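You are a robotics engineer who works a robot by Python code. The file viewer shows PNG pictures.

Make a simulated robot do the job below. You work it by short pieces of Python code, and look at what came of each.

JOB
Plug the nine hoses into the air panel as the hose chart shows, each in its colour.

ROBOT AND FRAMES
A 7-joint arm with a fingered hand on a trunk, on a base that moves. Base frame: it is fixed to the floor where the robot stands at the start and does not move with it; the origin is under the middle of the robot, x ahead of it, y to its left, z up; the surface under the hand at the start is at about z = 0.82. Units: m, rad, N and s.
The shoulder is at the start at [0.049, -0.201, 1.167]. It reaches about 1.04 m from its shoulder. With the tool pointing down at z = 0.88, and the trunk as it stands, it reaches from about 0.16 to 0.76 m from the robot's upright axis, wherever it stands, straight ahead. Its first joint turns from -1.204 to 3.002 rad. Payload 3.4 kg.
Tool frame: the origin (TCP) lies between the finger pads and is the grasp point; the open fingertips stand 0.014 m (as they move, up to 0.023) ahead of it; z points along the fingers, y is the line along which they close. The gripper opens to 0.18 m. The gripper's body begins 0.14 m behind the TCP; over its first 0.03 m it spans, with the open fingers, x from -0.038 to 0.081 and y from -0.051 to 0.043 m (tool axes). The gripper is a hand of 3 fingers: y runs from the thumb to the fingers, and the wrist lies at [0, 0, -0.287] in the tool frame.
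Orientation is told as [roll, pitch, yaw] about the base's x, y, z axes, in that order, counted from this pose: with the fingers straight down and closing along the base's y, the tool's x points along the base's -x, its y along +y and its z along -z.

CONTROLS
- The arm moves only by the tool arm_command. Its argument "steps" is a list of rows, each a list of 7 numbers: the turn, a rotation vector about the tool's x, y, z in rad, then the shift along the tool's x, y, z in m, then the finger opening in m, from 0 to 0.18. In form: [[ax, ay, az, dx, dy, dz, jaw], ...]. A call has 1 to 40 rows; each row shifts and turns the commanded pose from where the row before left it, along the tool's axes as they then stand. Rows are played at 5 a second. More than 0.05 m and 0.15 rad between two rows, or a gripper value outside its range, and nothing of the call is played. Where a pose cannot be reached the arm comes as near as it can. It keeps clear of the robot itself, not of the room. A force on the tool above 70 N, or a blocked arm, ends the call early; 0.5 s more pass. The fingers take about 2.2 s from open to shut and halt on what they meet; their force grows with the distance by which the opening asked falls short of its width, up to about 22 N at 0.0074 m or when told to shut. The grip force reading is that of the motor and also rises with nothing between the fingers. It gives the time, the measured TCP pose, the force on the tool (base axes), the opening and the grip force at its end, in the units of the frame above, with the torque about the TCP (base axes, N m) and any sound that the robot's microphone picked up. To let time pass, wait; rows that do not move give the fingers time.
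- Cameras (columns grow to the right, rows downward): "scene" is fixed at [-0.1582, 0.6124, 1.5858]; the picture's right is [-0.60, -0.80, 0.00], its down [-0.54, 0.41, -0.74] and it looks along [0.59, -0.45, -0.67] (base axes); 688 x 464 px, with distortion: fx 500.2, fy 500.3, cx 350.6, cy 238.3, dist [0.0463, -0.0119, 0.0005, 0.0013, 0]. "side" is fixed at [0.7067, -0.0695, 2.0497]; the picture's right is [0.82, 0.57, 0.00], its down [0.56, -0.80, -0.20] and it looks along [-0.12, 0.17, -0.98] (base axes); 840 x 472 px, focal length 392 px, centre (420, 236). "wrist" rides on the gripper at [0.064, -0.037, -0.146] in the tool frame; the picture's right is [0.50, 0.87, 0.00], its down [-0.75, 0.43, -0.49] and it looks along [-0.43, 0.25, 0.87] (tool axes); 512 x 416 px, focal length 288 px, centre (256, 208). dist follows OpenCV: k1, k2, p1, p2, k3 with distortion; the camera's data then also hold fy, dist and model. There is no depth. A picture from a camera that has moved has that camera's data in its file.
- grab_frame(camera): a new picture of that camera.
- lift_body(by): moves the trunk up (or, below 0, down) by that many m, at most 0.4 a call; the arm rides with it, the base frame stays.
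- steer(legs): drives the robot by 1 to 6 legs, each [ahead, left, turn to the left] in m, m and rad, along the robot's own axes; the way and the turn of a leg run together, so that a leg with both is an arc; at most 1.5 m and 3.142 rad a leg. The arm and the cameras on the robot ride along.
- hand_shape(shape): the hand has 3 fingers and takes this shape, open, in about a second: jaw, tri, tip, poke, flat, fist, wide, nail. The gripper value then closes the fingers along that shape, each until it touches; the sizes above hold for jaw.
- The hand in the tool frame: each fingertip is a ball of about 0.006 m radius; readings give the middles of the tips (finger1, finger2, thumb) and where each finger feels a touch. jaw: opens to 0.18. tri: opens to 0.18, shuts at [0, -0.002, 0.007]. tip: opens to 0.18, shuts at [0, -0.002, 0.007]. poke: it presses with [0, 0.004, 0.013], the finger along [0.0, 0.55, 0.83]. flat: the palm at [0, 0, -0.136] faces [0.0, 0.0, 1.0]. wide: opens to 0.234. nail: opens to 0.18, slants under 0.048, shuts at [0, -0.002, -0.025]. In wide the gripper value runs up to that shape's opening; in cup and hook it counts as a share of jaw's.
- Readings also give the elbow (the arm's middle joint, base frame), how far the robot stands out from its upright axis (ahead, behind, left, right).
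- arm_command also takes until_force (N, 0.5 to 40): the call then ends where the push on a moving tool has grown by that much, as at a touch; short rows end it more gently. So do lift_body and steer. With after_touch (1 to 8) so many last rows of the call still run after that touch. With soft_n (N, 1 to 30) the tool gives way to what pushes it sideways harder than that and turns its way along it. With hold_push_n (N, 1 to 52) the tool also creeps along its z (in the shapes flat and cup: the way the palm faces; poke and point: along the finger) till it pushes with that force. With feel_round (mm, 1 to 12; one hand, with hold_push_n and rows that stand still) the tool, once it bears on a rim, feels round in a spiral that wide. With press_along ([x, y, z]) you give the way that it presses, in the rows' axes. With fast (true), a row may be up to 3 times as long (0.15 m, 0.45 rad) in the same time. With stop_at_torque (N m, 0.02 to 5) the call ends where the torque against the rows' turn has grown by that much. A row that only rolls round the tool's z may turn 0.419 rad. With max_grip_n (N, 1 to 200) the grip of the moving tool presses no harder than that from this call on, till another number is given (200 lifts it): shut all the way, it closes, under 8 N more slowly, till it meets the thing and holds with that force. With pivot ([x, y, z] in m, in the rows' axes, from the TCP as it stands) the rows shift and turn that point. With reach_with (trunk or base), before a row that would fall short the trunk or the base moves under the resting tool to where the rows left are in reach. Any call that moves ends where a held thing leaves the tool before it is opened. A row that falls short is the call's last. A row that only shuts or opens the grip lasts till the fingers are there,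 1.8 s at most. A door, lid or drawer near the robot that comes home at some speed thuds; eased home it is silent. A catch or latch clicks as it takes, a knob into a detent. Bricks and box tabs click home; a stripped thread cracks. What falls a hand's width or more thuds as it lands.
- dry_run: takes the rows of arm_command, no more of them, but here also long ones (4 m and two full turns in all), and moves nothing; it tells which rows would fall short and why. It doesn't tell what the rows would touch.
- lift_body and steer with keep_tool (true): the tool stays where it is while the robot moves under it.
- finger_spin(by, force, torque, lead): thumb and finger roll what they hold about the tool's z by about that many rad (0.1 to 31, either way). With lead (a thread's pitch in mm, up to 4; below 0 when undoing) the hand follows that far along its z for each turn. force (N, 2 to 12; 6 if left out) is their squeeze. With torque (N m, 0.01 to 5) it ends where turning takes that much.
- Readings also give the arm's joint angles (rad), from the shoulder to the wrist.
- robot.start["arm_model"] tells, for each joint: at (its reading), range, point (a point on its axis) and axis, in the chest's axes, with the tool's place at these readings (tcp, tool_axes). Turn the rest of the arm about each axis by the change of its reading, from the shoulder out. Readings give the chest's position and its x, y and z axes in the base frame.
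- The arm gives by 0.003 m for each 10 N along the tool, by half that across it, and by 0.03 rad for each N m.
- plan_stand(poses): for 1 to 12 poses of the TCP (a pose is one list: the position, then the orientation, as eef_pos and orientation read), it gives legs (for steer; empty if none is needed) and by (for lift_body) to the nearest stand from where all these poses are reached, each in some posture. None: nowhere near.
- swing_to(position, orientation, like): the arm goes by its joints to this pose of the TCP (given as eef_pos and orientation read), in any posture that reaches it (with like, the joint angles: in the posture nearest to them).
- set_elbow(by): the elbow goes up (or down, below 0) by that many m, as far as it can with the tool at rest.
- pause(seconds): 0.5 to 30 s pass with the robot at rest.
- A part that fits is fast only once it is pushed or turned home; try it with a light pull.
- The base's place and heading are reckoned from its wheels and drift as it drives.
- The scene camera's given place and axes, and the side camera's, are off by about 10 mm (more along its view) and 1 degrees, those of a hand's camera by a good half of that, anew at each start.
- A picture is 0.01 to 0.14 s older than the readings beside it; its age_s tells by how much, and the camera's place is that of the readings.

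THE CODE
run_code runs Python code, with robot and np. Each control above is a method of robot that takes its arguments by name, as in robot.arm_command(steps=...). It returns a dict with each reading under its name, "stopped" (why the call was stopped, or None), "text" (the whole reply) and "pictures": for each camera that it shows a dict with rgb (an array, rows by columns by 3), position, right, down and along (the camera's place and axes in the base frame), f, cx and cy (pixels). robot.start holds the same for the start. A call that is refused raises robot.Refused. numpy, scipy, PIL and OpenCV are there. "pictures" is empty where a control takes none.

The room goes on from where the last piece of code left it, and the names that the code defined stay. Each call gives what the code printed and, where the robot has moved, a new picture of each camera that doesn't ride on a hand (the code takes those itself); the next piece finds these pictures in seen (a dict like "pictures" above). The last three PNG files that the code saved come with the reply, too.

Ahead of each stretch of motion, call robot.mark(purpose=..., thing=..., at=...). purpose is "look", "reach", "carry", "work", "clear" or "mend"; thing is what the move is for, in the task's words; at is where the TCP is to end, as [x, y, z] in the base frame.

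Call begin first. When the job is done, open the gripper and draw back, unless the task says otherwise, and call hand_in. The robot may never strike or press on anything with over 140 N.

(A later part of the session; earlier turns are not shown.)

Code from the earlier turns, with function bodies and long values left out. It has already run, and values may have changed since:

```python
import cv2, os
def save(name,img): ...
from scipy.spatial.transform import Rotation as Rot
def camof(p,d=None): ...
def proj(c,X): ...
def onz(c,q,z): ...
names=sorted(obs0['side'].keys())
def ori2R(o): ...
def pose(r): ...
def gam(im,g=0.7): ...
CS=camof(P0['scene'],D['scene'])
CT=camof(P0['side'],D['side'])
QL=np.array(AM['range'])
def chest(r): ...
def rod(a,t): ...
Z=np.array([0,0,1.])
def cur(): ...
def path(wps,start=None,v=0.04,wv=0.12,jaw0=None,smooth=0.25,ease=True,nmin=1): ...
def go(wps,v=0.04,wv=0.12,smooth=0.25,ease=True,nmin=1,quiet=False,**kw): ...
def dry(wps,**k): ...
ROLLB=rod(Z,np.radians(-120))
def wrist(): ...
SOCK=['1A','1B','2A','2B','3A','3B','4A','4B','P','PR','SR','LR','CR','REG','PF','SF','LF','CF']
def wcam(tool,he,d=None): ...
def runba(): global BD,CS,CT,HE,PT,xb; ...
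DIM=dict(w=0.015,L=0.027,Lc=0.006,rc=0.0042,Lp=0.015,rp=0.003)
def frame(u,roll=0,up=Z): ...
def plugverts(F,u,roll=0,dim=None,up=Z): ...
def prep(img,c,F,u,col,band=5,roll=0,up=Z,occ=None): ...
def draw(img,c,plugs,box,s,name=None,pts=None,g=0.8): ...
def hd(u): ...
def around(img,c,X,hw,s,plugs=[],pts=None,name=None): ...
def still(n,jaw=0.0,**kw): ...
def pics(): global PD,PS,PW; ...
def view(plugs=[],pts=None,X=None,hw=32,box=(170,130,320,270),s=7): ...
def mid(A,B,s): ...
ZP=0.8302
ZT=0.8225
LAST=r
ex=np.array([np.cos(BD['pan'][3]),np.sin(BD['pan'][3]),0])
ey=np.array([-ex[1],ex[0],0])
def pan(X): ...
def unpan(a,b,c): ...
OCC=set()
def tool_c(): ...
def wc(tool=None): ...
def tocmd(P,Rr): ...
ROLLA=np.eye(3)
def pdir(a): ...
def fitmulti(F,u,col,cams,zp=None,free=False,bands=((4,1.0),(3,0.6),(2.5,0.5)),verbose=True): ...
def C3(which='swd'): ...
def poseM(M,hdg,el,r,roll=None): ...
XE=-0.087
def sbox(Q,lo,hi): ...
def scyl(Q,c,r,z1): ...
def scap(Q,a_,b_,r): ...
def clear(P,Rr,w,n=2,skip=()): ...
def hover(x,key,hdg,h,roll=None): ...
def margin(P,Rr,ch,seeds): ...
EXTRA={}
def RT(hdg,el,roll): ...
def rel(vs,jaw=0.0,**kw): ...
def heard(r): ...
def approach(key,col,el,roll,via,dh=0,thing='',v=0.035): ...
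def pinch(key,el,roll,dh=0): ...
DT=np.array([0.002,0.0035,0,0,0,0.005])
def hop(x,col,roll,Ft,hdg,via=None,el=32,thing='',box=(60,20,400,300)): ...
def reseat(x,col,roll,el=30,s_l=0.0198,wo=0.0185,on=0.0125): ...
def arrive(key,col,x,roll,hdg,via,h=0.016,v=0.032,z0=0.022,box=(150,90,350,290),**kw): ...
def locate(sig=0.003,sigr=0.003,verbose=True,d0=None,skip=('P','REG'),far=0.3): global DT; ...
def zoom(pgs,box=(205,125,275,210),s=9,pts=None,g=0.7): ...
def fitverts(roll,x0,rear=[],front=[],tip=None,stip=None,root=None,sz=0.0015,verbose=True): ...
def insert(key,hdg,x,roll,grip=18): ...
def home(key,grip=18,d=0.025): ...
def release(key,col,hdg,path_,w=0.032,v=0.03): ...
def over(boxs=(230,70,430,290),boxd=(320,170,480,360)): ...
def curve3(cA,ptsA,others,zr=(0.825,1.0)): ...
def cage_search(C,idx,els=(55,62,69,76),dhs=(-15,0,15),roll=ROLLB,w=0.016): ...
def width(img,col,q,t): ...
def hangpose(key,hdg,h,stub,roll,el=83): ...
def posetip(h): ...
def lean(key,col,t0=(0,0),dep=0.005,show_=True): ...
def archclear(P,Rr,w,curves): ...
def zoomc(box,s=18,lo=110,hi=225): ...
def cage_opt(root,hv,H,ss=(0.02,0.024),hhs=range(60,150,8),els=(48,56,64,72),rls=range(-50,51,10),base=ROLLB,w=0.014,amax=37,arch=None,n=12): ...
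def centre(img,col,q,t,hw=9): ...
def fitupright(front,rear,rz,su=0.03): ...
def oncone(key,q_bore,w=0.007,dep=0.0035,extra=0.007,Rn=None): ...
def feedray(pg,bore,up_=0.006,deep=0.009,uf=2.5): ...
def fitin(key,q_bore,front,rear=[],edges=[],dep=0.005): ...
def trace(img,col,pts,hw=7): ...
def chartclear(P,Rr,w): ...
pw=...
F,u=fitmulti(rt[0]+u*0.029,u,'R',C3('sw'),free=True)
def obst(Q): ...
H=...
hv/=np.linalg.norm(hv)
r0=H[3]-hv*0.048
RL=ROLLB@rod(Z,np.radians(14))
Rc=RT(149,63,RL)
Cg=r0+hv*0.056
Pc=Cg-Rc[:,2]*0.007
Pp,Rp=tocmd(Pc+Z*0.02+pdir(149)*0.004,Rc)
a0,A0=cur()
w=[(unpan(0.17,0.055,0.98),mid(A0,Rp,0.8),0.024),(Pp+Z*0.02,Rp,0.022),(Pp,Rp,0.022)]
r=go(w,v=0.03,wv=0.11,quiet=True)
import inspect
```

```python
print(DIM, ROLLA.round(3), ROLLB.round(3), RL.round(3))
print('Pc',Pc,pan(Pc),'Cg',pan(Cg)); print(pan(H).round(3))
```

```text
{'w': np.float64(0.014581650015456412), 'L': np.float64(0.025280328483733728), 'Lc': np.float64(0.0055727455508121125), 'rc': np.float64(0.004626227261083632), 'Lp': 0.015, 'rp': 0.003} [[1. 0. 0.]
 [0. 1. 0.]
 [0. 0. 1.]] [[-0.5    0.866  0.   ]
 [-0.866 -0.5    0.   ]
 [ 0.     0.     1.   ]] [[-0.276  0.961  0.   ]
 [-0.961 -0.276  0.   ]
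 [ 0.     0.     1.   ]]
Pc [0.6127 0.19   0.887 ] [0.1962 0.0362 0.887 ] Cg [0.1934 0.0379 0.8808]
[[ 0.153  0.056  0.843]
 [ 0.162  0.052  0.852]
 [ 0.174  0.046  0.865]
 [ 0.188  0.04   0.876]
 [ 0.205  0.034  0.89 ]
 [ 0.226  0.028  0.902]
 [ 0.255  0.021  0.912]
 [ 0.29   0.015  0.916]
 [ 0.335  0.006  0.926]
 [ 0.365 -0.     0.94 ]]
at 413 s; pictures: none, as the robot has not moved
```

```python
print({k:pan(PT[k]).round(4).tolist() for k in PT}); print(OCC, EXTRA.keys())
```

```text
{'1A': [0.0, 0.0, 0.8845], '1B': [0.0, -0.0501, 0.8845], 'PR': [-0.0, -0.1604, 0.8845], 'PF': [-0.0, -0.2806, 0.8845], '2A': [0.0681, 0.0, 0.8845], '2B': [0.0681, -0.0501, 0.8845], 'SR': [0.0681, -0.1604, 0.8845], 'SF': [0.0681, -0.2806, 0.8845], '3A': [0.1361, 0.0, 0.8845], '3B': [0.1361, -0.0501, 0.8845], 'LR': [0.1361, -0.1604, 0.8845], 'LF': [0.1361, -0.2806, 0.8845], '4A': [0.2042, 0.0, 0.8845], '4B': [0.2042, -0.0501, 0.8845], 'CR': [0.2042, -0.1604, 0.8845], 'CF': [0.2042, -0.2806, 0.8845], 'P': [0.2683, -0.0247, 0.8845], 'REG': [0.2734, -0.1624, 0.8845], 's1': [-0.045, 0.0984, 0.8301], 's2': [0.2968, 0.0984, 0.8301], 's3': [0.2968, -0.3686, 0.8301], 's4': [-0.045, -0.3686, 0.8301], 'B1a': [-0.0361, -0.4645, 0.8305], 'B1at': [-0.03, -0.4365, 0.8305], 'B1ae': [-0.0398, -0.4815, 0.8305], 'B1b': [0.0027, -0.473, 0.8305], 'B1bt': [0.0079, -0.4448, 0.8305], 'B1be': [-0.0003, -0.49, 0.8305], 'B2a': [0.0482, -0.4419, 0.8305], 'B2at': [0.0486, -0.4132, 0.8305], 'B2ae': [0.048, -0.4592, 0.8305], 'B2b': [0.0891, -0.4418, 0.8305], 'B2bt': [0.0886, -0.4132, 0.8305], 'B2be': [0.0894, -0.4592, 0.8305], 'B3a': [0.1209, -0.4358, 0.8305], 'B3at': [0.1218, -0.4071, 0.8305], 'B3ae': [0.1204, -0.4531, 0.8305], 'B3b': [0.1608, -0.4373, 0.8305], 'B3bt': [0.1623, -0.4086, 0.8305], 'B3be': [0.1599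, -0.4546, 0.8305], 'B4a': [0.202, -0.4626, 0.8305], 'B4at': [0.2066, -0.4342, 0.8305], 'B4ae': [0.1993, -0.4797, 0.8305], 'B4b': [0.2413, -0.4688, 0.8305], 'B4bt': [0.2457, -0.4405, 0.8305], 'B4be': [0.2387, -0.486, 0.8305], 'Ra': [-0.0406, 0.2036, 0.8305], 'Rat': [-0.0303, 0.1769, 0.8305], 'Rae': [-0.0468, 0.2198, 0.8305], 'Rb': [-0.0026, 0.2179, 0.8305], 'Rbt': [0.0072, 0.191, 0.8305], 'Rbe': [-0.0086, 0.2342, 0.8305], 'Y1a': [0.0552, 0.2292, 0.8305], 'Y1at': [0.0635, 0.2017, 0.8305], 'Y1ae': [0.0502, 0.2458, 0.8305], 'Y1b': [0.0937, 0.24, 0.8305], 'Y1bt': [0.1016, 0.2124, 0.8305], 'Y1be': [0.089, 0.2566, 0.8305], 'Y2a': [0.1172, 0.1585, 0.8305], 'Y2at': [0.1163, 0.1299, 0.8305], 'Y2ae': [0.1177, 0.1758, 0.8305], 'Y2b': [0.1569, 0.1566, 0.8305], 'Y2bt': [0.1563, 0.1279, 0.8305], 'Y2be': [0.1573, 0.1739, 0.8305], 'Y3a': [0.1972, 0.2825, 0.8305], 'Y3at': [0.1825, 0.2578, 0.8305], 'Y3ae': [0.206, 0.2974, 0.8305], 'Y3b': [0.2316, 0.2618, 0.8305], 'Y3bt': [0.2163, 0.2375, 0.8305], 'Y3be': [0.2409, 0.2764, 0.8305], 'Y4a': [0.4041, 0.2114, 0.8305], 'Y4at': [0.4013, 0.1828, 0.8305], 'Y4ae': [0.4058, 0.2286, 0.8305], 'Y4b': [0.4439, 0.2068, 0.8305], 'Y4bt': [0.4414, 0.1782, 0.8305], 'Y4be': [0.4455, 0.2241, 0.8305]}
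{'CF', 'SR', 'LF', '1A', 'LR', 'REG', '1B', '3B', '4B'} dict_keys([])
at 413 s; pictures: none, as the robot has not moved
```

```python
P1,R1=tocmd(Pc,Rc)
print(clear(Pc,Rc,0.016,3))
r=go([(P1,R1,0.017)],v=0.008,quiet=True);print(r['contact_force'],(1000*(cur()[0]-P1)).round(1))
r=still(3,0.0,max_grip_n=8,quiet=True);print(r['gripper_width'],r['grasp_force'],r['contact_force'],r['fingertips'],[l for l in r['text'].split('\n') if 'touch' in l])
pics();draw(PW['rgb'],wc(),[],(170,90,330,270),5,'a.png',list(H[:6]))
save('b.png',around(PS['rgb'],CS,cur()[0],50,8,[],None))
```

```text
[(2.7, '4A', 'th', 4), (3.4, 'coil3', 'f2', 0), (5.0, 'valve3', 'th', 0)]
[-0.1, 0.0, 1.1] [-0.4  0.6 -1.3]
0.0 8.6 [-0.8, -1.3, 1.3] [[0.006, 0.0054, 0.008], [-0.0065, 0.0052, 0.0073], [0.0, -0.0075, 0.0093]] []
at 416 s; pictures: scene, side, a.png, b.png
```

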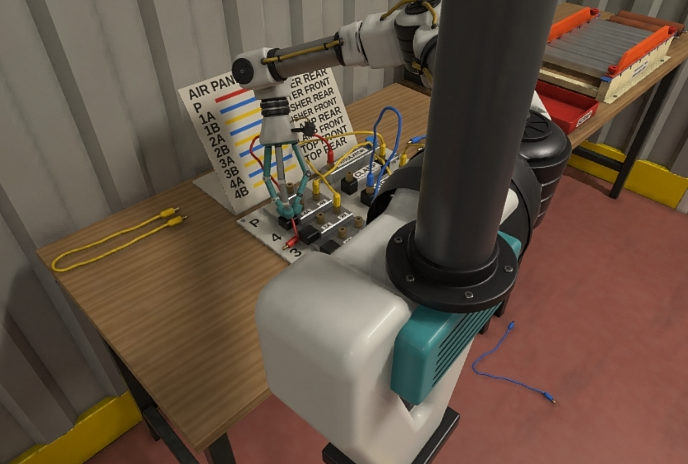

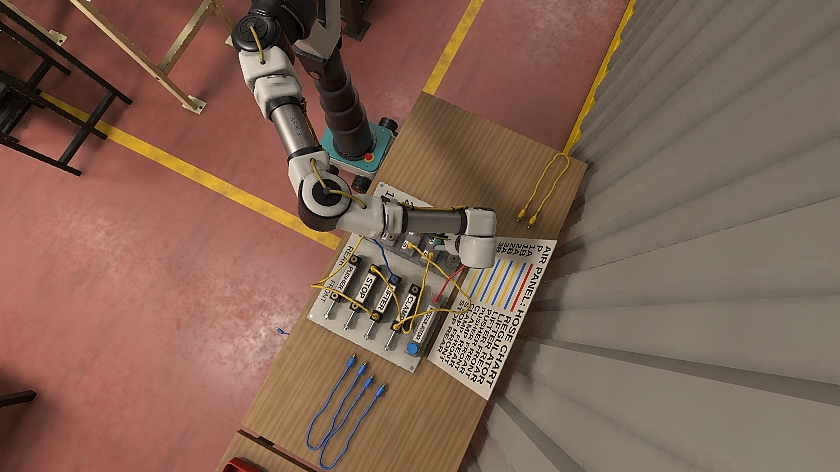

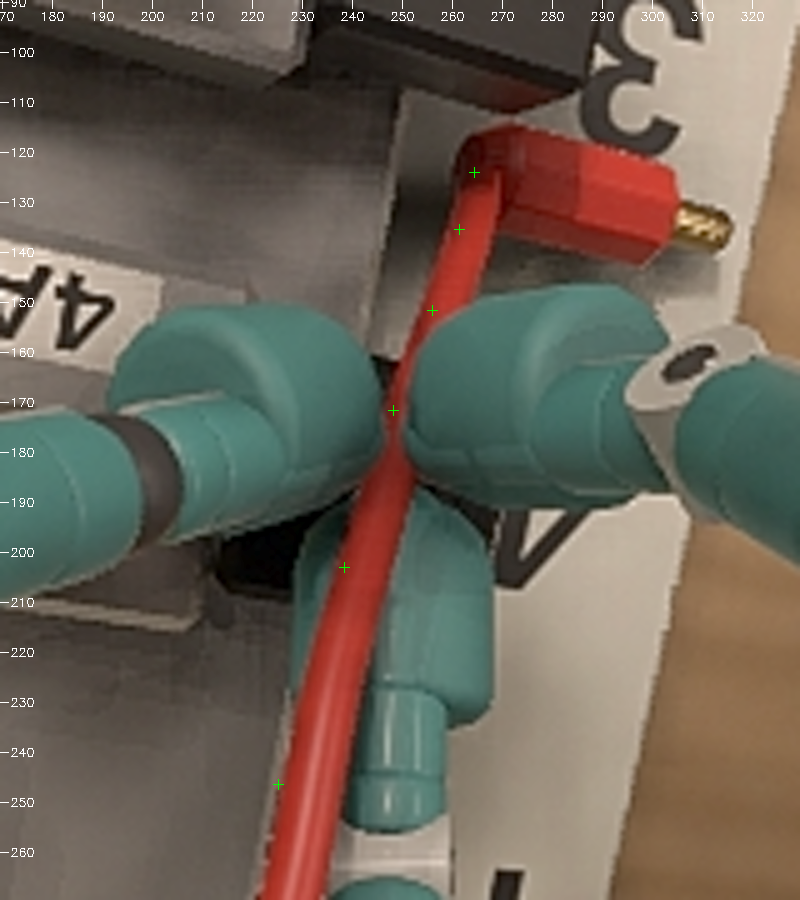

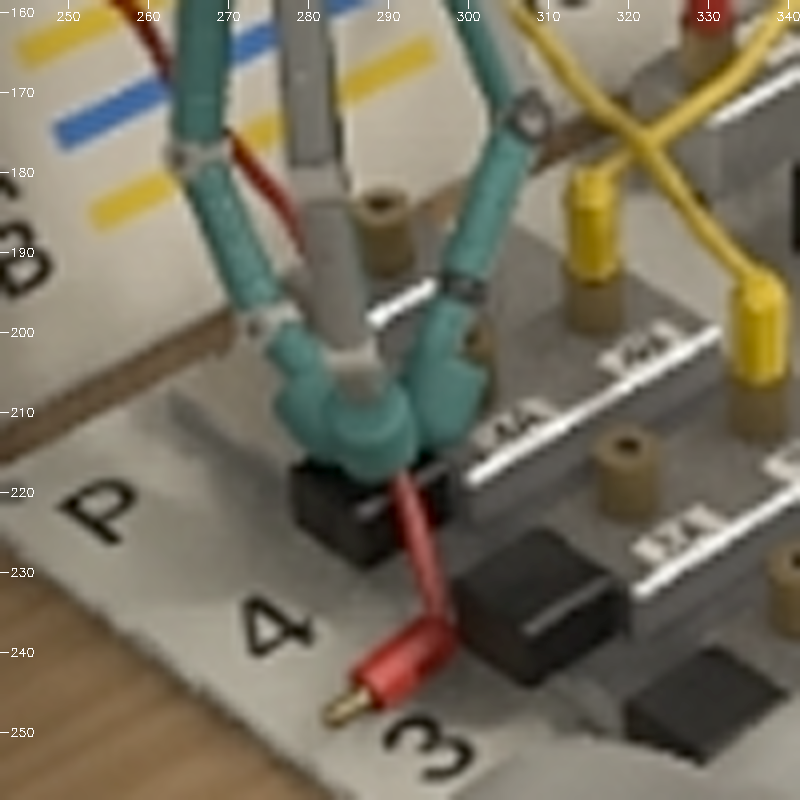

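```python
d=pdir(125)
def cagepose(Cg_,hh,el,roll): 
    R_=RT(hh,el,roll);return tocmd(Cg_-R_[:,2]*0.007,R_)
a0,A0=cur()
Ce=unpan(0.20,0.128,0.851)
Cl=Ce+d*0.052+Z*0.052
w=[(a0+Z*0.03+ey*0.008,A0,0.0),(*cagepose(unpan(0.178,0.125,0.925),135,62,RL),0.0),(*cagepose(Cl+Z*0.012,127,60,RL),0.0),(*cagepose(Cl-d*0.008-Z*0.005,125,58,RL),0.0),(*cagepose(Ce+d*0.018+Z*0.024,125,52,RL),0.0),(*cagepose(Ce,125,45,RL),0.0)]
r=dry(w,v=0.022)
pl=path(w,v=0.022)
print([clear(p_,R_,0.006,1)[0] for p_,R_,j in pl])
# pinch pose and insertion pose checks
Fp=Ce+d*0.083;Fp[2]=ZP
Pp,Rp=poseM(np.r_[(Fp-d*0.0195)[:2],ZT+0.0028],125,42,0.0158,ROLLB)
print(clear(Pp,Rp,0.02,3),chartclear(Pp,Rp,0.02))
ch=chest(LAST);q0=np.array(LAST['joint angles'])
print(margin(Pp,Rp,ch,[q0]))
xt=np.r_[ROLLB@(Rp.T@(Fp-Pp)),np.radians(42),0,0];print(xt)
for hh in (70,90,110,125,140,160):
    Pi,Ri=hover(xt,'P',hh,-0.008,ROLLB);print(hh,clear(Pi,Ri,0.014,3),margin(Pi,Ri,ch,[q0])[0])
```

```text
14 every row is in reach
fingertips at the last pose, as now bent (base frame): [[0.6, 0.284, 0.855], [0.609, 0.279, 0.846], [0.597, 0.272, 0.847]]
[(10.8, '4A', 'th', 3), (24.8, '4A', 'th', 2), (36.5, 'coil3', 'f2', 0), (42.7, 'coil3', 'th', 0), (52.8, 'coil3', 'th', 0), (67.1, 'coil3', 'th', 1), (77.9, 'coil3', 'th', 4), (86.2, 'coil2', 'th', 8), (77.0, 'table', 'f2', 0), (60.9, 'table', 'f2', 0), (45.8, 'coil3', 'th', 10), (24.5, 'coil3', 'th', 10), (11.5, 'coil3', 'th', 11), (4.8, 'coil3', 'th', 11)]
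[(-3.3, 'table', 'f2', 0), (11.3, 'plate', 'th', 10), (17.1, 'coil3', 'th', 18)] 74.1
(0.58, array([ 1.2569,  0.8145, -1.5901,  1.24  ,  2.2786, -1.4207, -0.8159]))
[ 0.     -0.0088  0.0182  0.733   0.      0.    ]
70 [(6.6, 'P', 'f1', 0), (22.0, 'pblock', 'f1', 0), (41.1, '4B', 'th', 3)] 0.28
90 [(6.6, 'P', 'f1', 0), (22.0, 'pblock', 'f1', 0), (34.9, '4B', 'th', 5)] 0.32
110 [(6.6, 'P', 'f1', 0), (22.0, 'pblock', 'f1', 0), (29.9, '4B', 'th', 7)] 0.37
125 [(6.6, 'P', 'f1', 0), (22.0, 'pblock', 'f1', 0), (28.3, '4A', 'f1', 8)] 0.44
140 [(6.6, 'P', 'f1', 0), (18.5, '4A', 'f1', 8), (22.0, 'pblock', 'f1', 0)] 0.45
160 [(6.6, 'P', 'f1', 0), (13.7, '4A', 'f1', 8), (22.0, 'pblock', 'f1', 0)] 0.39
at 416 s; pictures: scene, side
```

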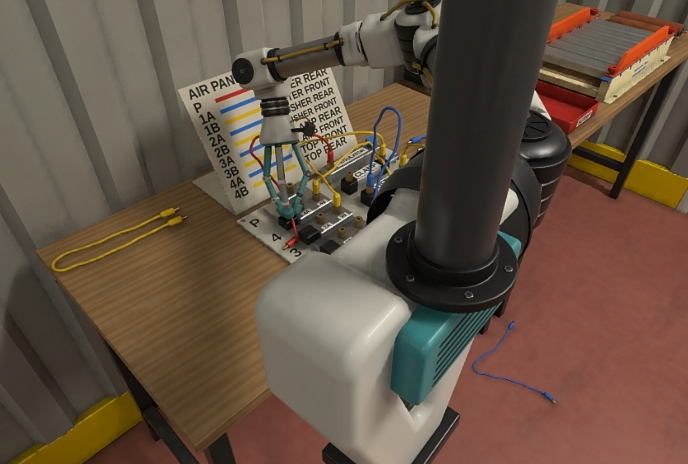

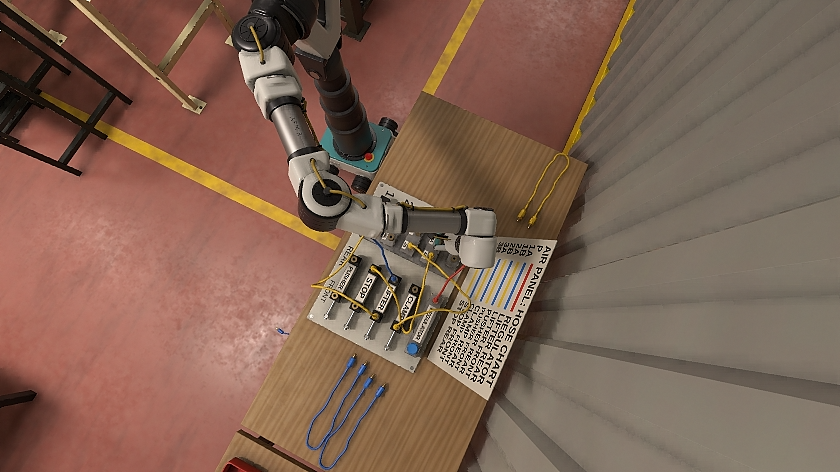

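```python
Ce=unpan(0.197,0.136,0.852);Cl=Ce+d*0.052+Z*0.051
w=[(a0+Z*0.03+ey*0.008,A0,0.0),(*cagepose(unpan(0.178,0.125,0.925),135,62,RL),0.0),(*cagepose(Cl+Z*0.012,127,60,RL),0.0),(*cagepose(Cl-d*0.008-Z*0.005,125,58,RL),0.0),(*cagepose(Ce+d*0.018+Z*0.024,125,52,RL),0.0),(*cagepose(Ce,125,46,RL),0.0)]
print(clear(w[-1][0]+DT[:3],w[-1][1],0.02,3))
robot.mark(purpose='carry',thing='red hose: lay its free plug in line on the table for a proper grip',at=[float(v) for v in w[-1][0]])
r=go(w,v=0.02,quiet=True);print(r['stopped'],r['contact_force'],r['fingertips'],heard(r))
pics();draw(PW['rgb'],wc(),[],(130,20,370,280),4,'a.png')
save('b.png',np.hstack([around(PS['rgb'],CS,cur()[0],60,6,[],None),around(PD['rgb'],CT,cur()[0],60,6,[],None)]))
```

```text
[(10.4, 'coil3', 'th', 12), (15.8, 'table', 'f2', 0), (18.2, 'plate', 'th', 1)]
None [-0.5, -0.7, 0.4] [[0.006, 0.0054, 0.008], [-0.0065, 0.0052, 0.0073], [0.0, -0.0075, 0.0093]] []
at 420 s; pictures: scene, side, a.png, b.png
```

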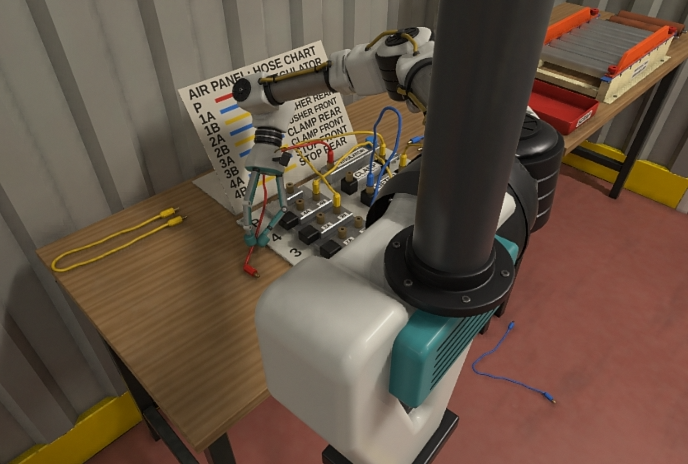

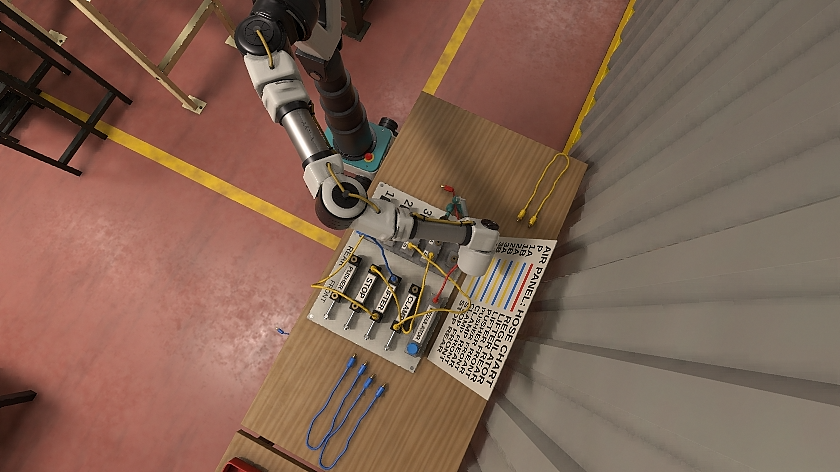

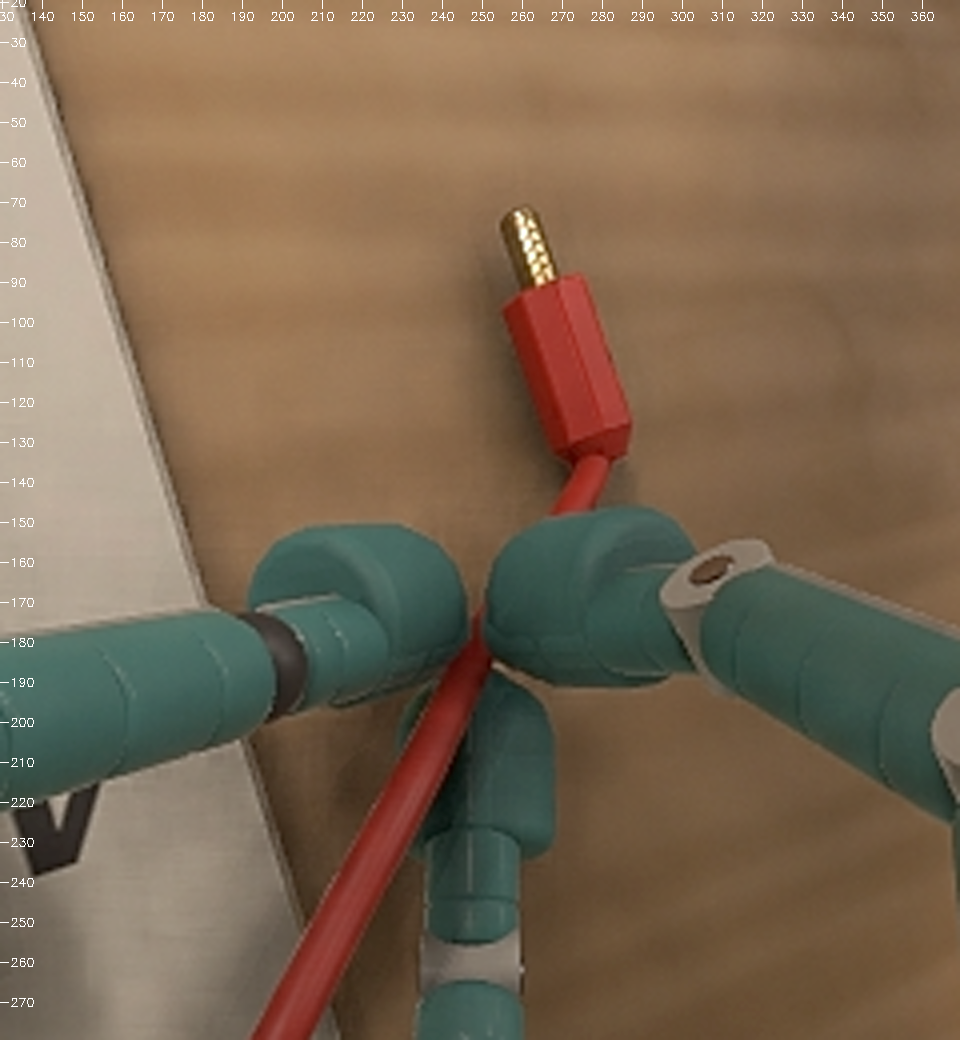

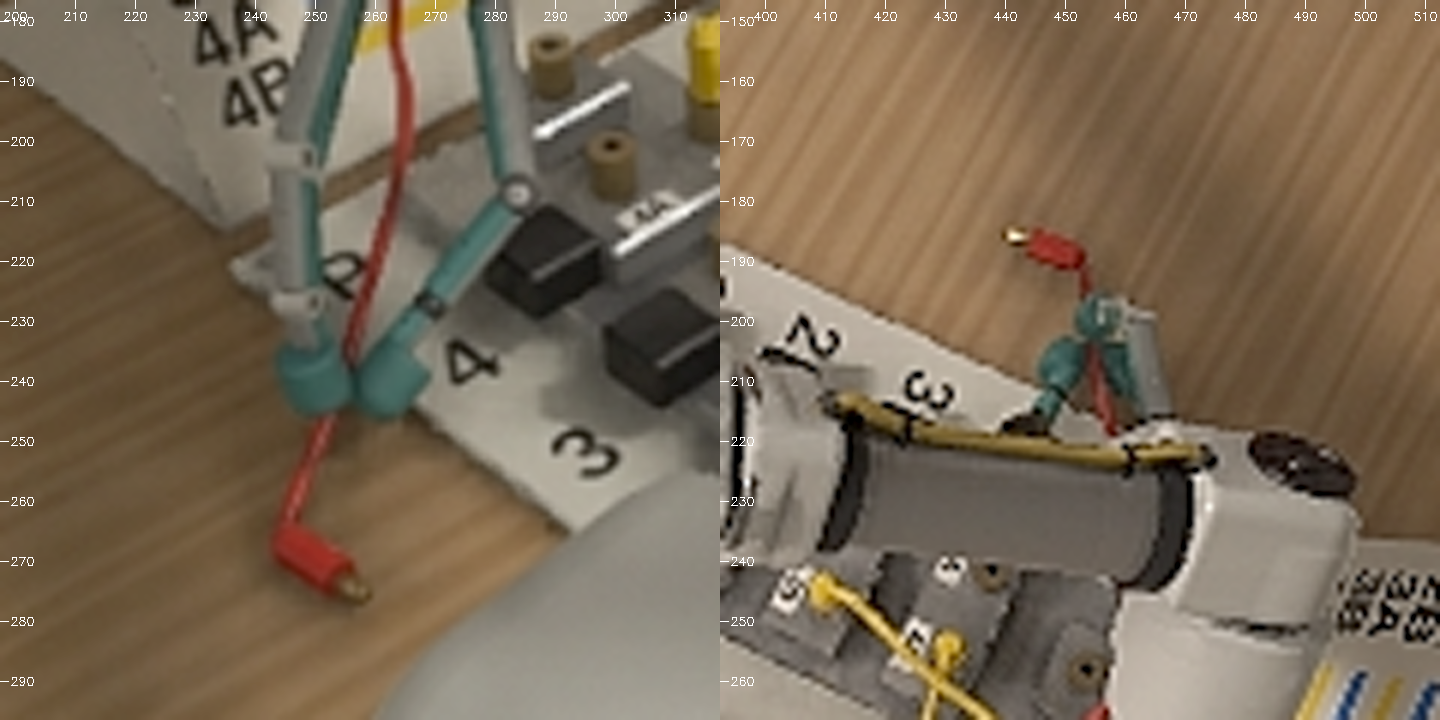

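```python
c=wc();F0=onz(c,(266,95),ZP);R0=onz(c,(277,133),ZP);u0=(F0-R0);u0/=np.linalg.norm(u0)
F,u=fitmulti(F0,u0,'R',C3('swd'),bands=((6,1.4),(4,1.0),(3,0.6),(2.5,0.5)))
F2,u2=fitmulti(F,u,'R',C3('swd'),free=True)
print('root',pan(F-u*0.03))
view([(F,u)],X=F,hw=30,box=(220,50,320,170),s=6)
ch=chest(LAST);q0=np.array(LAST['joint angles']);print(q0,[ (j['range']) for j in robot.start['arm_model']['joints']] if isinstance(robot.start['arm_model'],dict) and 'joints' in robot.start['arm_model'] else robot.start['arm_model'])
for hh in (125,140,150,160,170,180):
    for nm,rl in (('B',ROLLB),('A',ROLLA),('C',ROLLB@ROLLB)):
        Pp,Rp=poseM(np.r_[(F-u*0.0195)[:2],ZT+0.0028],hh,42,0.0158,rl)
        m=margin(Pp,Rp,ch,[q0]);print(hh,nm,clear(Pp,Rp,0.02,2,skip=('table',)),m[0],None if m[1] is None else np.round(m[1],2))
```

```text
Traceback (most recent call last):
  File "code217", line 2, in <module>
    F,u=fitmulti(F0,u0,'R',C3('swd'),bands=((6,1.4),(4,1.0),(3,0.6),(2.5,0.5)))
        ~~~~~~~~^^^^^^^^^^^^^^^^^^^^^^^^^^^^^^^^^^^^^^^^^^^^^^^^^^^^^^^^^^^^^^^
  File "code66", line 14, in fitmulti
    G,pr=prep(im,c,F_,u_,col,band=b*(1.5 if k=='w' else 0.7),up=upv,occ=fingmask(im,1));dat.append((c,G,pr,upv,k))
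         ~~~~^^^^^^^^^^^^^^^^^^^^^^^^^^^^^^^^^^^^^^^^^^^^^^^^^^^^^^^^^^^^^^^^^^^^^^^^^^
  File "code21", line 32, in prep
    H=hull(proj(c,plugverts(F,u,roll,up=up)));x0,y0=np.maximum(H.min(0)-band-2,0).astype(int);x1,y1=np.minimum(H.max(0)+band+3,[img.shape[1],img.shape[0]]).astype(int)
  File "code21", line 26, in hull
    def hull(q): return q[cv2.convexHull(q.astype(np.float32),returnPoints=False)[:,0]]
                          ~~~~~~~~~~~~~~^^^^^^^^^^^^^^^^^^^^^^^^^^^^^^^^^^^^^^^^^
cv2.error: OpenCV(4.12.0) /io/opencv/modules/imgproc/src/convhull.cpp:143: error: (-215:Assertion failed) total >= 0 && (depth == CV_32F || depth == CV_32S) in function 'convexHull'
at 420 s; pictures: none, as the robot has not moved
```

```python
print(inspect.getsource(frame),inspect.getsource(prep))
V=plugverts(F0,u0,0,up=Z);print(V.shape)
for c_,im,k in C3('swd'):
    q=proj(c_,V);print(k,q.shape,q.flags['C_CONTIGUOUS'],q[0])
```

```text
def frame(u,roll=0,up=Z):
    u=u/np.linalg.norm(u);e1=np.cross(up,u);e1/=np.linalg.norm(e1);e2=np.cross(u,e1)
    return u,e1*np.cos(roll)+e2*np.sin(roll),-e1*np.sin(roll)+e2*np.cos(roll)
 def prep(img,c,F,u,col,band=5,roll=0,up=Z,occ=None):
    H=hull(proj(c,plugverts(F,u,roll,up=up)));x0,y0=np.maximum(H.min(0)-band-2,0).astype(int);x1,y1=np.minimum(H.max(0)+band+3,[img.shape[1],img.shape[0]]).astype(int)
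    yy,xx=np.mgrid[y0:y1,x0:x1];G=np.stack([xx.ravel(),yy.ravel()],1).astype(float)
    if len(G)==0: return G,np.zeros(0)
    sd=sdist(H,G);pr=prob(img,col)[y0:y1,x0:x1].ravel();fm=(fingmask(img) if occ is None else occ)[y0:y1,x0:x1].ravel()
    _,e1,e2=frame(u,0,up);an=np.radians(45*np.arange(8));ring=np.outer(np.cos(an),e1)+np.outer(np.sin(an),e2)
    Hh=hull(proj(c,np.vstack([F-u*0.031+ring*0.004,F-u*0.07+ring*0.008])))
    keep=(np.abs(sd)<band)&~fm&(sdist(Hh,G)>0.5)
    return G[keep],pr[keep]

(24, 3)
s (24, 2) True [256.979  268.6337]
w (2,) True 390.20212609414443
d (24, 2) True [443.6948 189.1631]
at 420 s; pictures: none, as the robot has not moved
```

```python
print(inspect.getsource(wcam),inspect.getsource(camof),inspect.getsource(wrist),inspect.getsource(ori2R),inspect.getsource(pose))
print(HE)
print(c['R'],c['t'])
import types
used={}
for k,v in list(globals().items()):
    if isinstance(v,types.FunctionType):
        def names(co):
            s=set(co.co_names)
            for x in co.co_consts:
                if isinstance(x,types.CodeType): s|=names(x)
            return s
        for n in names(v.__code__):
            if n in globals() and not callable(globals()[n]) and not isinstance(globals()[n],types.ModuleType): used.setdefault(n,[]).append(k)
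for n,v in used.items(): print(n,v[:6])
```

```text
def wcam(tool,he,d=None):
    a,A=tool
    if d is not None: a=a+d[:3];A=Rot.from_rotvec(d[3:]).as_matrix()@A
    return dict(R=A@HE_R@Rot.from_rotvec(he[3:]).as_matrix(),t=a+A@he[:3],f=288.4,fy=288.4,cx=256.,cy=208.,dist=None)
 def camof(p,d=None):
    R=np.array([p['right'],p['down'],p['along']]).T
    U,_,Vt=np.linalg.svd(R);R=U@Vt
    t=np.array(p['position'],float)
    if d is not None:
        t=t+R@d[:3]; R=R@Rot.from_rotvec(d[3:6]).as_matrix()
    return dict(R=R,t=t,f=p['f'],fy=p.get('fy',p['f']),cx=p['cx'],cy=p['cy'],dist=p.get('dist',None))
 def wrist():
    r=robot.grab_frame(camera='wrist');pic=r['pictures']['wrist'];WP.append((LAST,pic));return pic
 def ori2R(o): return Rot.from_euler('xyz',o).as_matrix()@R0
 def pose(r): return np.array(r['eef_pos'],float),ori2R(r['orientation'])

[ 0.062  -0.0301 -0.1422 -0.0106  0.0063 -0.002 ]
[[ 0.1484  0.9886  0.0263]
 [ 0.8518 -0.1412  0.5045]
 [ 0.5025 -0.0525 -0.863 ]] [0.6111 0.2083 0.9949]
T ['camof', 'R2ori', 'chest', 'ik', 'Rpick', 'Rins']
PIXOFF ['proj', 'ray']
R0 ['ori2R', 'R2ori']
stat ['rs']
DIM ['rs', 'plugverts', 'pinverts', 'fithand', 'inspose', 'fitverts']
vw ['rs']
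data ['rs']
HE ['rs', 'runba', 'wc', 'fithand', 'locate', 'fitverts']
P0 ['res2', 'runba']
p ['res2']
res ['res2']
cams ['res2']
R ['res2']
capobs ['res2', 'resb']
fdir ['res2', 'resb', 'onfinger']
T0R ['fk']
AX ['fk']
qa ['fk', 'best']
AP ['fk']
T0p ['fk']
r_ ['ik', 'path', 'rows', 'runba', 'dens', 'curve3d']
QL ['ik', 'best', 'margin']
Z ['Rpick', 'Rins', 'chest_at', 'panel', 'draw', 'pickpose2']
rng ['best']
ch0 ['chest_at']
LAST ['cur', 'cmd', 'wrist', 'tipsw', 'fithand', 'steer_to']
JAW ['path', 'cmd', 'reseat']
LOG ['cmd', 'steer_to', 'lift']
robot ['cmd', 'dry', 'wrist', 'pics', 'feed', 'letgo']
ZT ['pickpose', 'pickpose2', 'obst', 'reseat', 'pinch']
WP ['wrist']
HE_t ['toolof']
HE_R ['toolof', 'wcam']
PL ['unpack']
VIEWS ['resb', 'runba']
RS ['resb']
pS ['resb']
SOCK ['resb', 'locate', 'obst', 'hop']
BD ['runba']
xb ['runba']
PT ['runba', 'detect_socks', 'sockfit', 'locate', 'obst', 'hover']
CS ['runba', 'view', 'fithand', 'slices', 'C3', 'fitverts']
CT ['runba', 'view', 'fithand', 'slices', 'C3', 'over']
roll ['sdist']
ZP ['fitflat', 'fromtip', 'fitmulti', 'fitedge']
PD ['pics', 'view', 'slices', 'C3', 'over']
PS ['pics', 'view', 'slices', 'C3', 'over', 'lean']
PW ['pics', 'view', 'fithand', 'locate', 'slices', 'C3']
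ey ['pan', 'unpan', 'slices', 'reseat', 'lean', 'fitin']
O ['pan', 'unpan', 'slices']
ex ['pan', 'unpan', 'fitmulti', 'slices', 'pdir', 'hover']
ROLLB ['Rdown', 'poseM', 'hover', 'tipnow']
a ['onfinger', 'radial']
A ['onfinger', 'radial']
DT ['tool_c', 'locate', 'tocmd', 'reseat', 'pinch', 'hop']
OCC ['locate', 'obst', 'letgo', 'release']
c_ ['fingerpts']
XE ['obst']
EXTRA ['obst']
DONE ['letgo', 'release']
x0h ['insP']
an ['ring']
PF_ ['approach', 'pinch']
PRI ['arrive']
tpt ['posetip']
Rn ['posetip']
at 420 s; pictures: none, as the robot has not moved
```

```python
R0=np.diag([-1.,1,-1])
def ori2R(o,_R=R0.copy()): return Rot.from_euler('xyz',o).as_matrix()@_R
assert np.allclose(wc()['R'],c['R']),wc()['R']
F,u=fitmulti(F0,u0,'R',C3('swd'),bands=((6,1.4),(4,1.0),(3,0.6),(2.5,0.5)))
F2,u2=fitmulti(F,u,'R',C3('swd'),free=True)
print('root',pan(F-u*0.03))
view([(F,u)],X=F,hw=30,box=(220,50,320,170),s=6)
ch=chest(LAST);q0=np.array(LAST['joint angles']);print(q0,QL.T)
for hh in (125,140,150,160,170,180):
    for nm,rl in (('B',ROLLB),('A',ROLLA),('C',ROLLB@ROLLB)):
        Pp,Rp=poseM(np.r_[(F-u*0.0195)[:2],ZT+0.0028],hh,42,0.0158,rl)
        m=margin(Pp,Rp,ch,[q0]);print(hh,nm,clear(Pp,Rp,0.02,2,skip=('table',)),m[0],None if m[1] is None else np.round(m[1],2))
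```

```text
F [0.1433 0.1816 0.8302] hdg(panel) -175.7 pitch 0.0 rms [('s', 118, 0.42), ('w', 913, 0.17), ('d', 88, 0.23)]
F [0.1427 0.1835 0.8275] hdg(panel) -176.9 pitch -1.7 rms [('s', 121, 0.25), ('w', 894, 0.17), ('d', 88, 0.2)]
root [0.1732 0.1838 0.8302]
[ 1.477  0.805 -1.869  1.14   2.41  -1.426 -0.679] [[-1.1519 -0.4014 -2.5656  0.0349 -2.8623 -2.0071 -3.002 ]
 [ 2.9671  2.5656  2.5656  2.5133  2.8623  2.0071  3.002 ]]
125 B [(12.6, 'plate', 'th', 11), (19.9, 'coil3', 'th', 18)] 0.59 [ 1.26  0.83 -1.59  1.28  2.28 -1.41 -0.79]
125 A [(12.6, 'plate', 'f2', 11), (19.9, 'coil3', 'f2', 18)] 0.57 [ 1.28  0.83 -1.62  1.28  2.29 -1.4   1.29]
125 C [(12.6, 'plate', 'f1', 11), (18.1, 'manifold', 'body', 3)] 0.45 [ 1.01  0.82 -1.16  1.31  2.04 -1.56 -2.78]
140 B [(12.8, 'plate', 'th', 11), (25.7, 'coil3', 'th', 18)] 0.43 [ 1.36  0.66 -1.76  1.07  2.33 -1.57 -1.03]
140 A [(12.8, 'plate', 'f2', 11), (25.7, 'coil3', 'f2', 18)] 0.44 [ 1.37  0.65 -1.76  1.07  2.34 -1.57  1.06]
140 C [(12.8, 'plate', 'f1', 11), (25.7, 'coil3', 'f1', 18)] 0.28 [ 1.13  0.67 -1.29  1.11  2.03 -1.73 -3.  ]
150 B [(14.2, 'plate', 'th', 11), (20.4, 'chart', 'body', 2)] 0.34 [ 1.4   0.53 -1.86  0.94  2.35 -1.67 -1.19]
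150 A [(14.2, 'plate', 'f2', 11), (20.4, 'chart', 'body', 2)] 0.34 [ 1.4   0.53 -1.87  0.94  2.35 -1.66  0.9 ]
150 C [(14.2, 'plate', 'f1', 11), (20.4, 'chart', 'body', 2)] -1 None
160 B [(8.2, 'chart', 'body', 2), (17.1, 'plate', 'th', 11)] 0.26 [ 1.42  0.41 -1.96  0.83  2.36 -1.74 -1.35]
160 A [(8.2, 'chart', 'body', 2), (17.1, 'plate', 'f2', 11)] 0.26 [ 1.42  0.42 -1.96  0.83  2.36 -1.74  0.74]
160 C [(8.2, 'chart', 'body', 2), (17.1, 'plate', 'f1', 11)] -1 None
170 B [(16.1, 'chart', 'body', 2), (21.7, 'plate', 'th', 12)] 0.19 [ 1.42  0.32 -2.01  0.75  2.32 -1.81 -1.49]
170 A [(16.1, 'chart', 'body', 2), (21.7, 'plate', 'f2', 12)] 0.19 [ 1.42  0.32 -2.01  0.75  2.32 -1.81  0.6 ]
170 C [(16.1, 'chart', 'body', 2), (21.7, 'plate', 'f1', 12)] -1 None
180 B [(28.3, 'plate', 'th', 11), (41.6, 'chart', 'body', 2)] 0.15 [ 1.42  0.24 -2.06  0.71  2.27 -1.86 -1.62]
180 A [(28.3, 'plate', 'f2', 11), (41.6, 'chart', 'body', 2)] 0.15 [ 1.42  0.24 -2.06  0.71  2.27 -1.85  0.47]
180 C [(28.3, 'plate', 'f1', 11), (41.6, 'chart', 'body', 2)] -1 None
at 420 s; pictures: a.png, b.png
```

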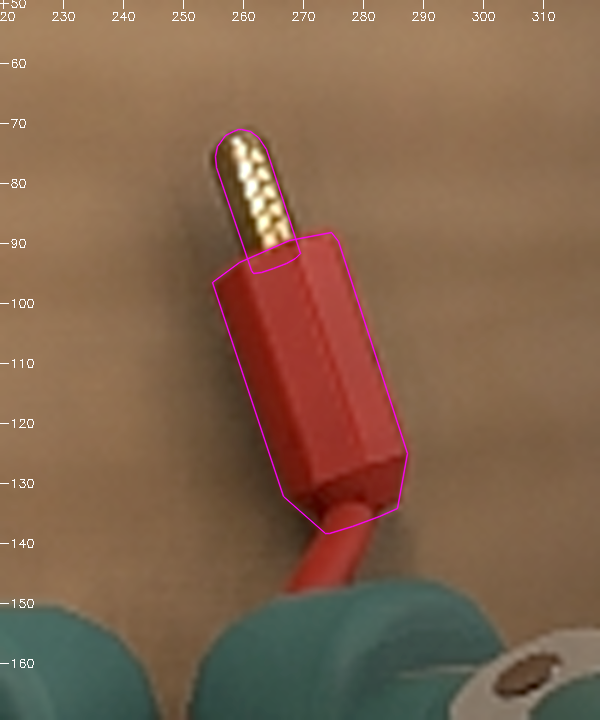

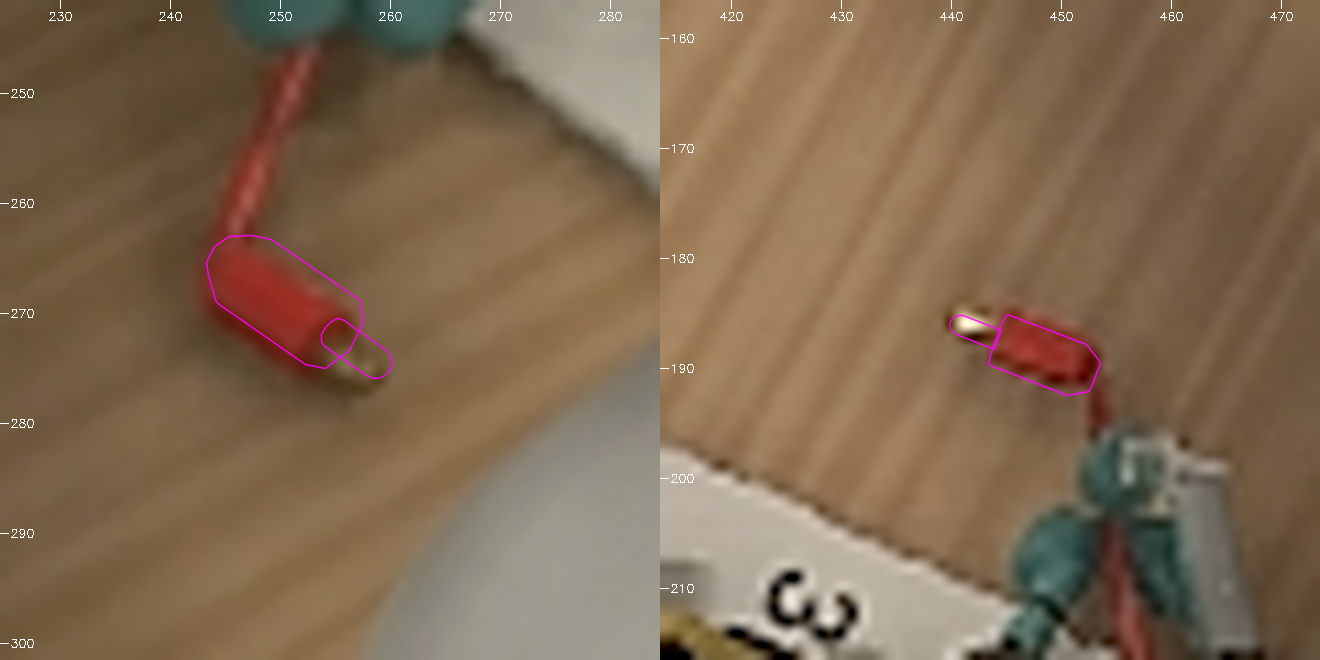

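```python
rt=F-u*0.030;a,A=tool_c();rt_tool=A.T@(rt-a);print(rt_tool)
def tractrix(rt,u,pts,L=0.021):
    piv=rt+u*L
    for p0,p1 in zip([rt]+pts[:-1],pts):
        for t in np.linspace(0,1,20)[1:]:
            p=p0+(p1-p0)*t;v=piv-p;v[2]=0;v/=np.linalg.norm(v);piv=p+v*L
    return v
for tgt in [(0.168,0.164),(0.172,0.161),(0.166,0.160),(0.175,0.165)]:
    T_=unpan(*tgt,ZP);v_=tractrix(rt,u,[rt+(T_-rt)*0.5+ex*0.000,T_]);h_=hd(v_)-hd(ex)
    for hh,el in ((135,48),(142,48)):
        Rn_=RT(hh,el,RL);Pn=T_-Rn_@rt_tool
        Pp,Rp=poseM(np.r_[(T_+v_*0.0105)[:2],ZT+0.0028],h_,42,0.0158,ROLLB)
        print(tgt,round(h_),hh,pan(Pn).round(3),clear(Pn,Rn_,0.02,1),'pinch',clear(Pp,Rp,0.021,2,skip=('table',)))
```

```text
[0.021  0.0142 0.0598]
(0.168, 0.164) 131 135 [0.203 0.117 0.859] [(2.6, 'coil3', 'th', 9)] pinch [(6.4, 'plate', 'th', 9), (11.3, 'coil3', 'th', 18)]
(0.168, 0.164) 131 142 [0.209 0.122 0.859] [(5.3, 'coil3', 'th', 10)] pinch [(6.4, 'plate', 'th', 9), (11.3, 'coil3', 'th', 18)]
(0.172, 0.161) 129 135 [0.207 0.114 0.859] [(0.6, 'coil3', 'th', 9)] pinch [(5.1, 'plate', 'th', 9), (8.2, 'coil3', 'th', 17)]
(0.172, 0.161) 129 142 [0.213 0.119 0.859] [(3.4, 'coil3', 'th', 9)] pinch [(5.1, 'plate', 'th', 9), (8.2, 'coil3', 'th', 17)]
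(0.166, 0.16) 122 135 [0.201 0.113 0.859] [(0.1, 'coil3', 'th', 9)] pinch [(5.6, 'plate', 'th', 9), (10.7, 'coil3', 'th', 18)]
(0.166, 0.16) 122 142 [0.207 0.118 0.859] [(2.6, 'coil3', 'th', 9)] pinch [(5.6, 'plate', 'th', 9), (10.7, 'coil3', 'th', 18)]
(0.175, 0.165) 139 135 [0.21  0.118 0.859] [(3.4, 'coil3', 'th', 9)] pinch [(6.4, 'plate', 'th', 9), (14.6, 'coil3', 'th', 17)]
(0.175, 0.165) 139 142 [0.216 0.123 0.859] [(6.5, 'coil3', 'th', 10)] pinch [(6.4, 'plate', 'th', 9), (14.6, 'coil3', 'th', 17)]
at 420 s; pictures: none, as the robot has not moved
```

```python
T_=unpan(0.172,0.165,ZP);Rn_=RT(143,49,RL);Pn=T_-Rn_@rt_tool+Z*0.001
print(clear(Pn,Rn_,0.02,2))
Pq,Rq=tocmd(Pn,Rn_)
robot.mark(purpose='carry',thing='red hose: swing its free plug into line',at=[float(v) for v in Pq])
r=go([(Pq,Rq,0.0)],v=0.01,wv=0.08,quiet=True);print(r['stopped'],r['contact_force'],r['fingertips'])
pics();un_=pdir(140);F,u=fitmulti(T_+un_*0.03,un_,'R',C3('w'),bands=((12,2.5),(8,1.8),(6,1.4),(4,1.0),(3,0.6),(2.5,0.5)))
print('root',pan(F-u*0.03))
view([(F,u)],X=F,hw=40,box=(190,40,350,220),s=5)
```

```text
[(8.9, 'coil3', 'th', 10), (17.5, 'plate', 'th', 0)]
None [-1.2, -0.9, -0.2] [[0.006, 0.0054, 0.008], [-0.0065, 0.0052, 0.0073], [0.0, -0.0075, 0.0093]]
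F [0.1489 0.178  0.8302] hdg(panel) 160.4 pitch -0.0 rms [('w', 825, 0.14)]
root [0.1771 0.1679 0.8302]
at 421 s; pictures: scene, side, a.png, b.png
```

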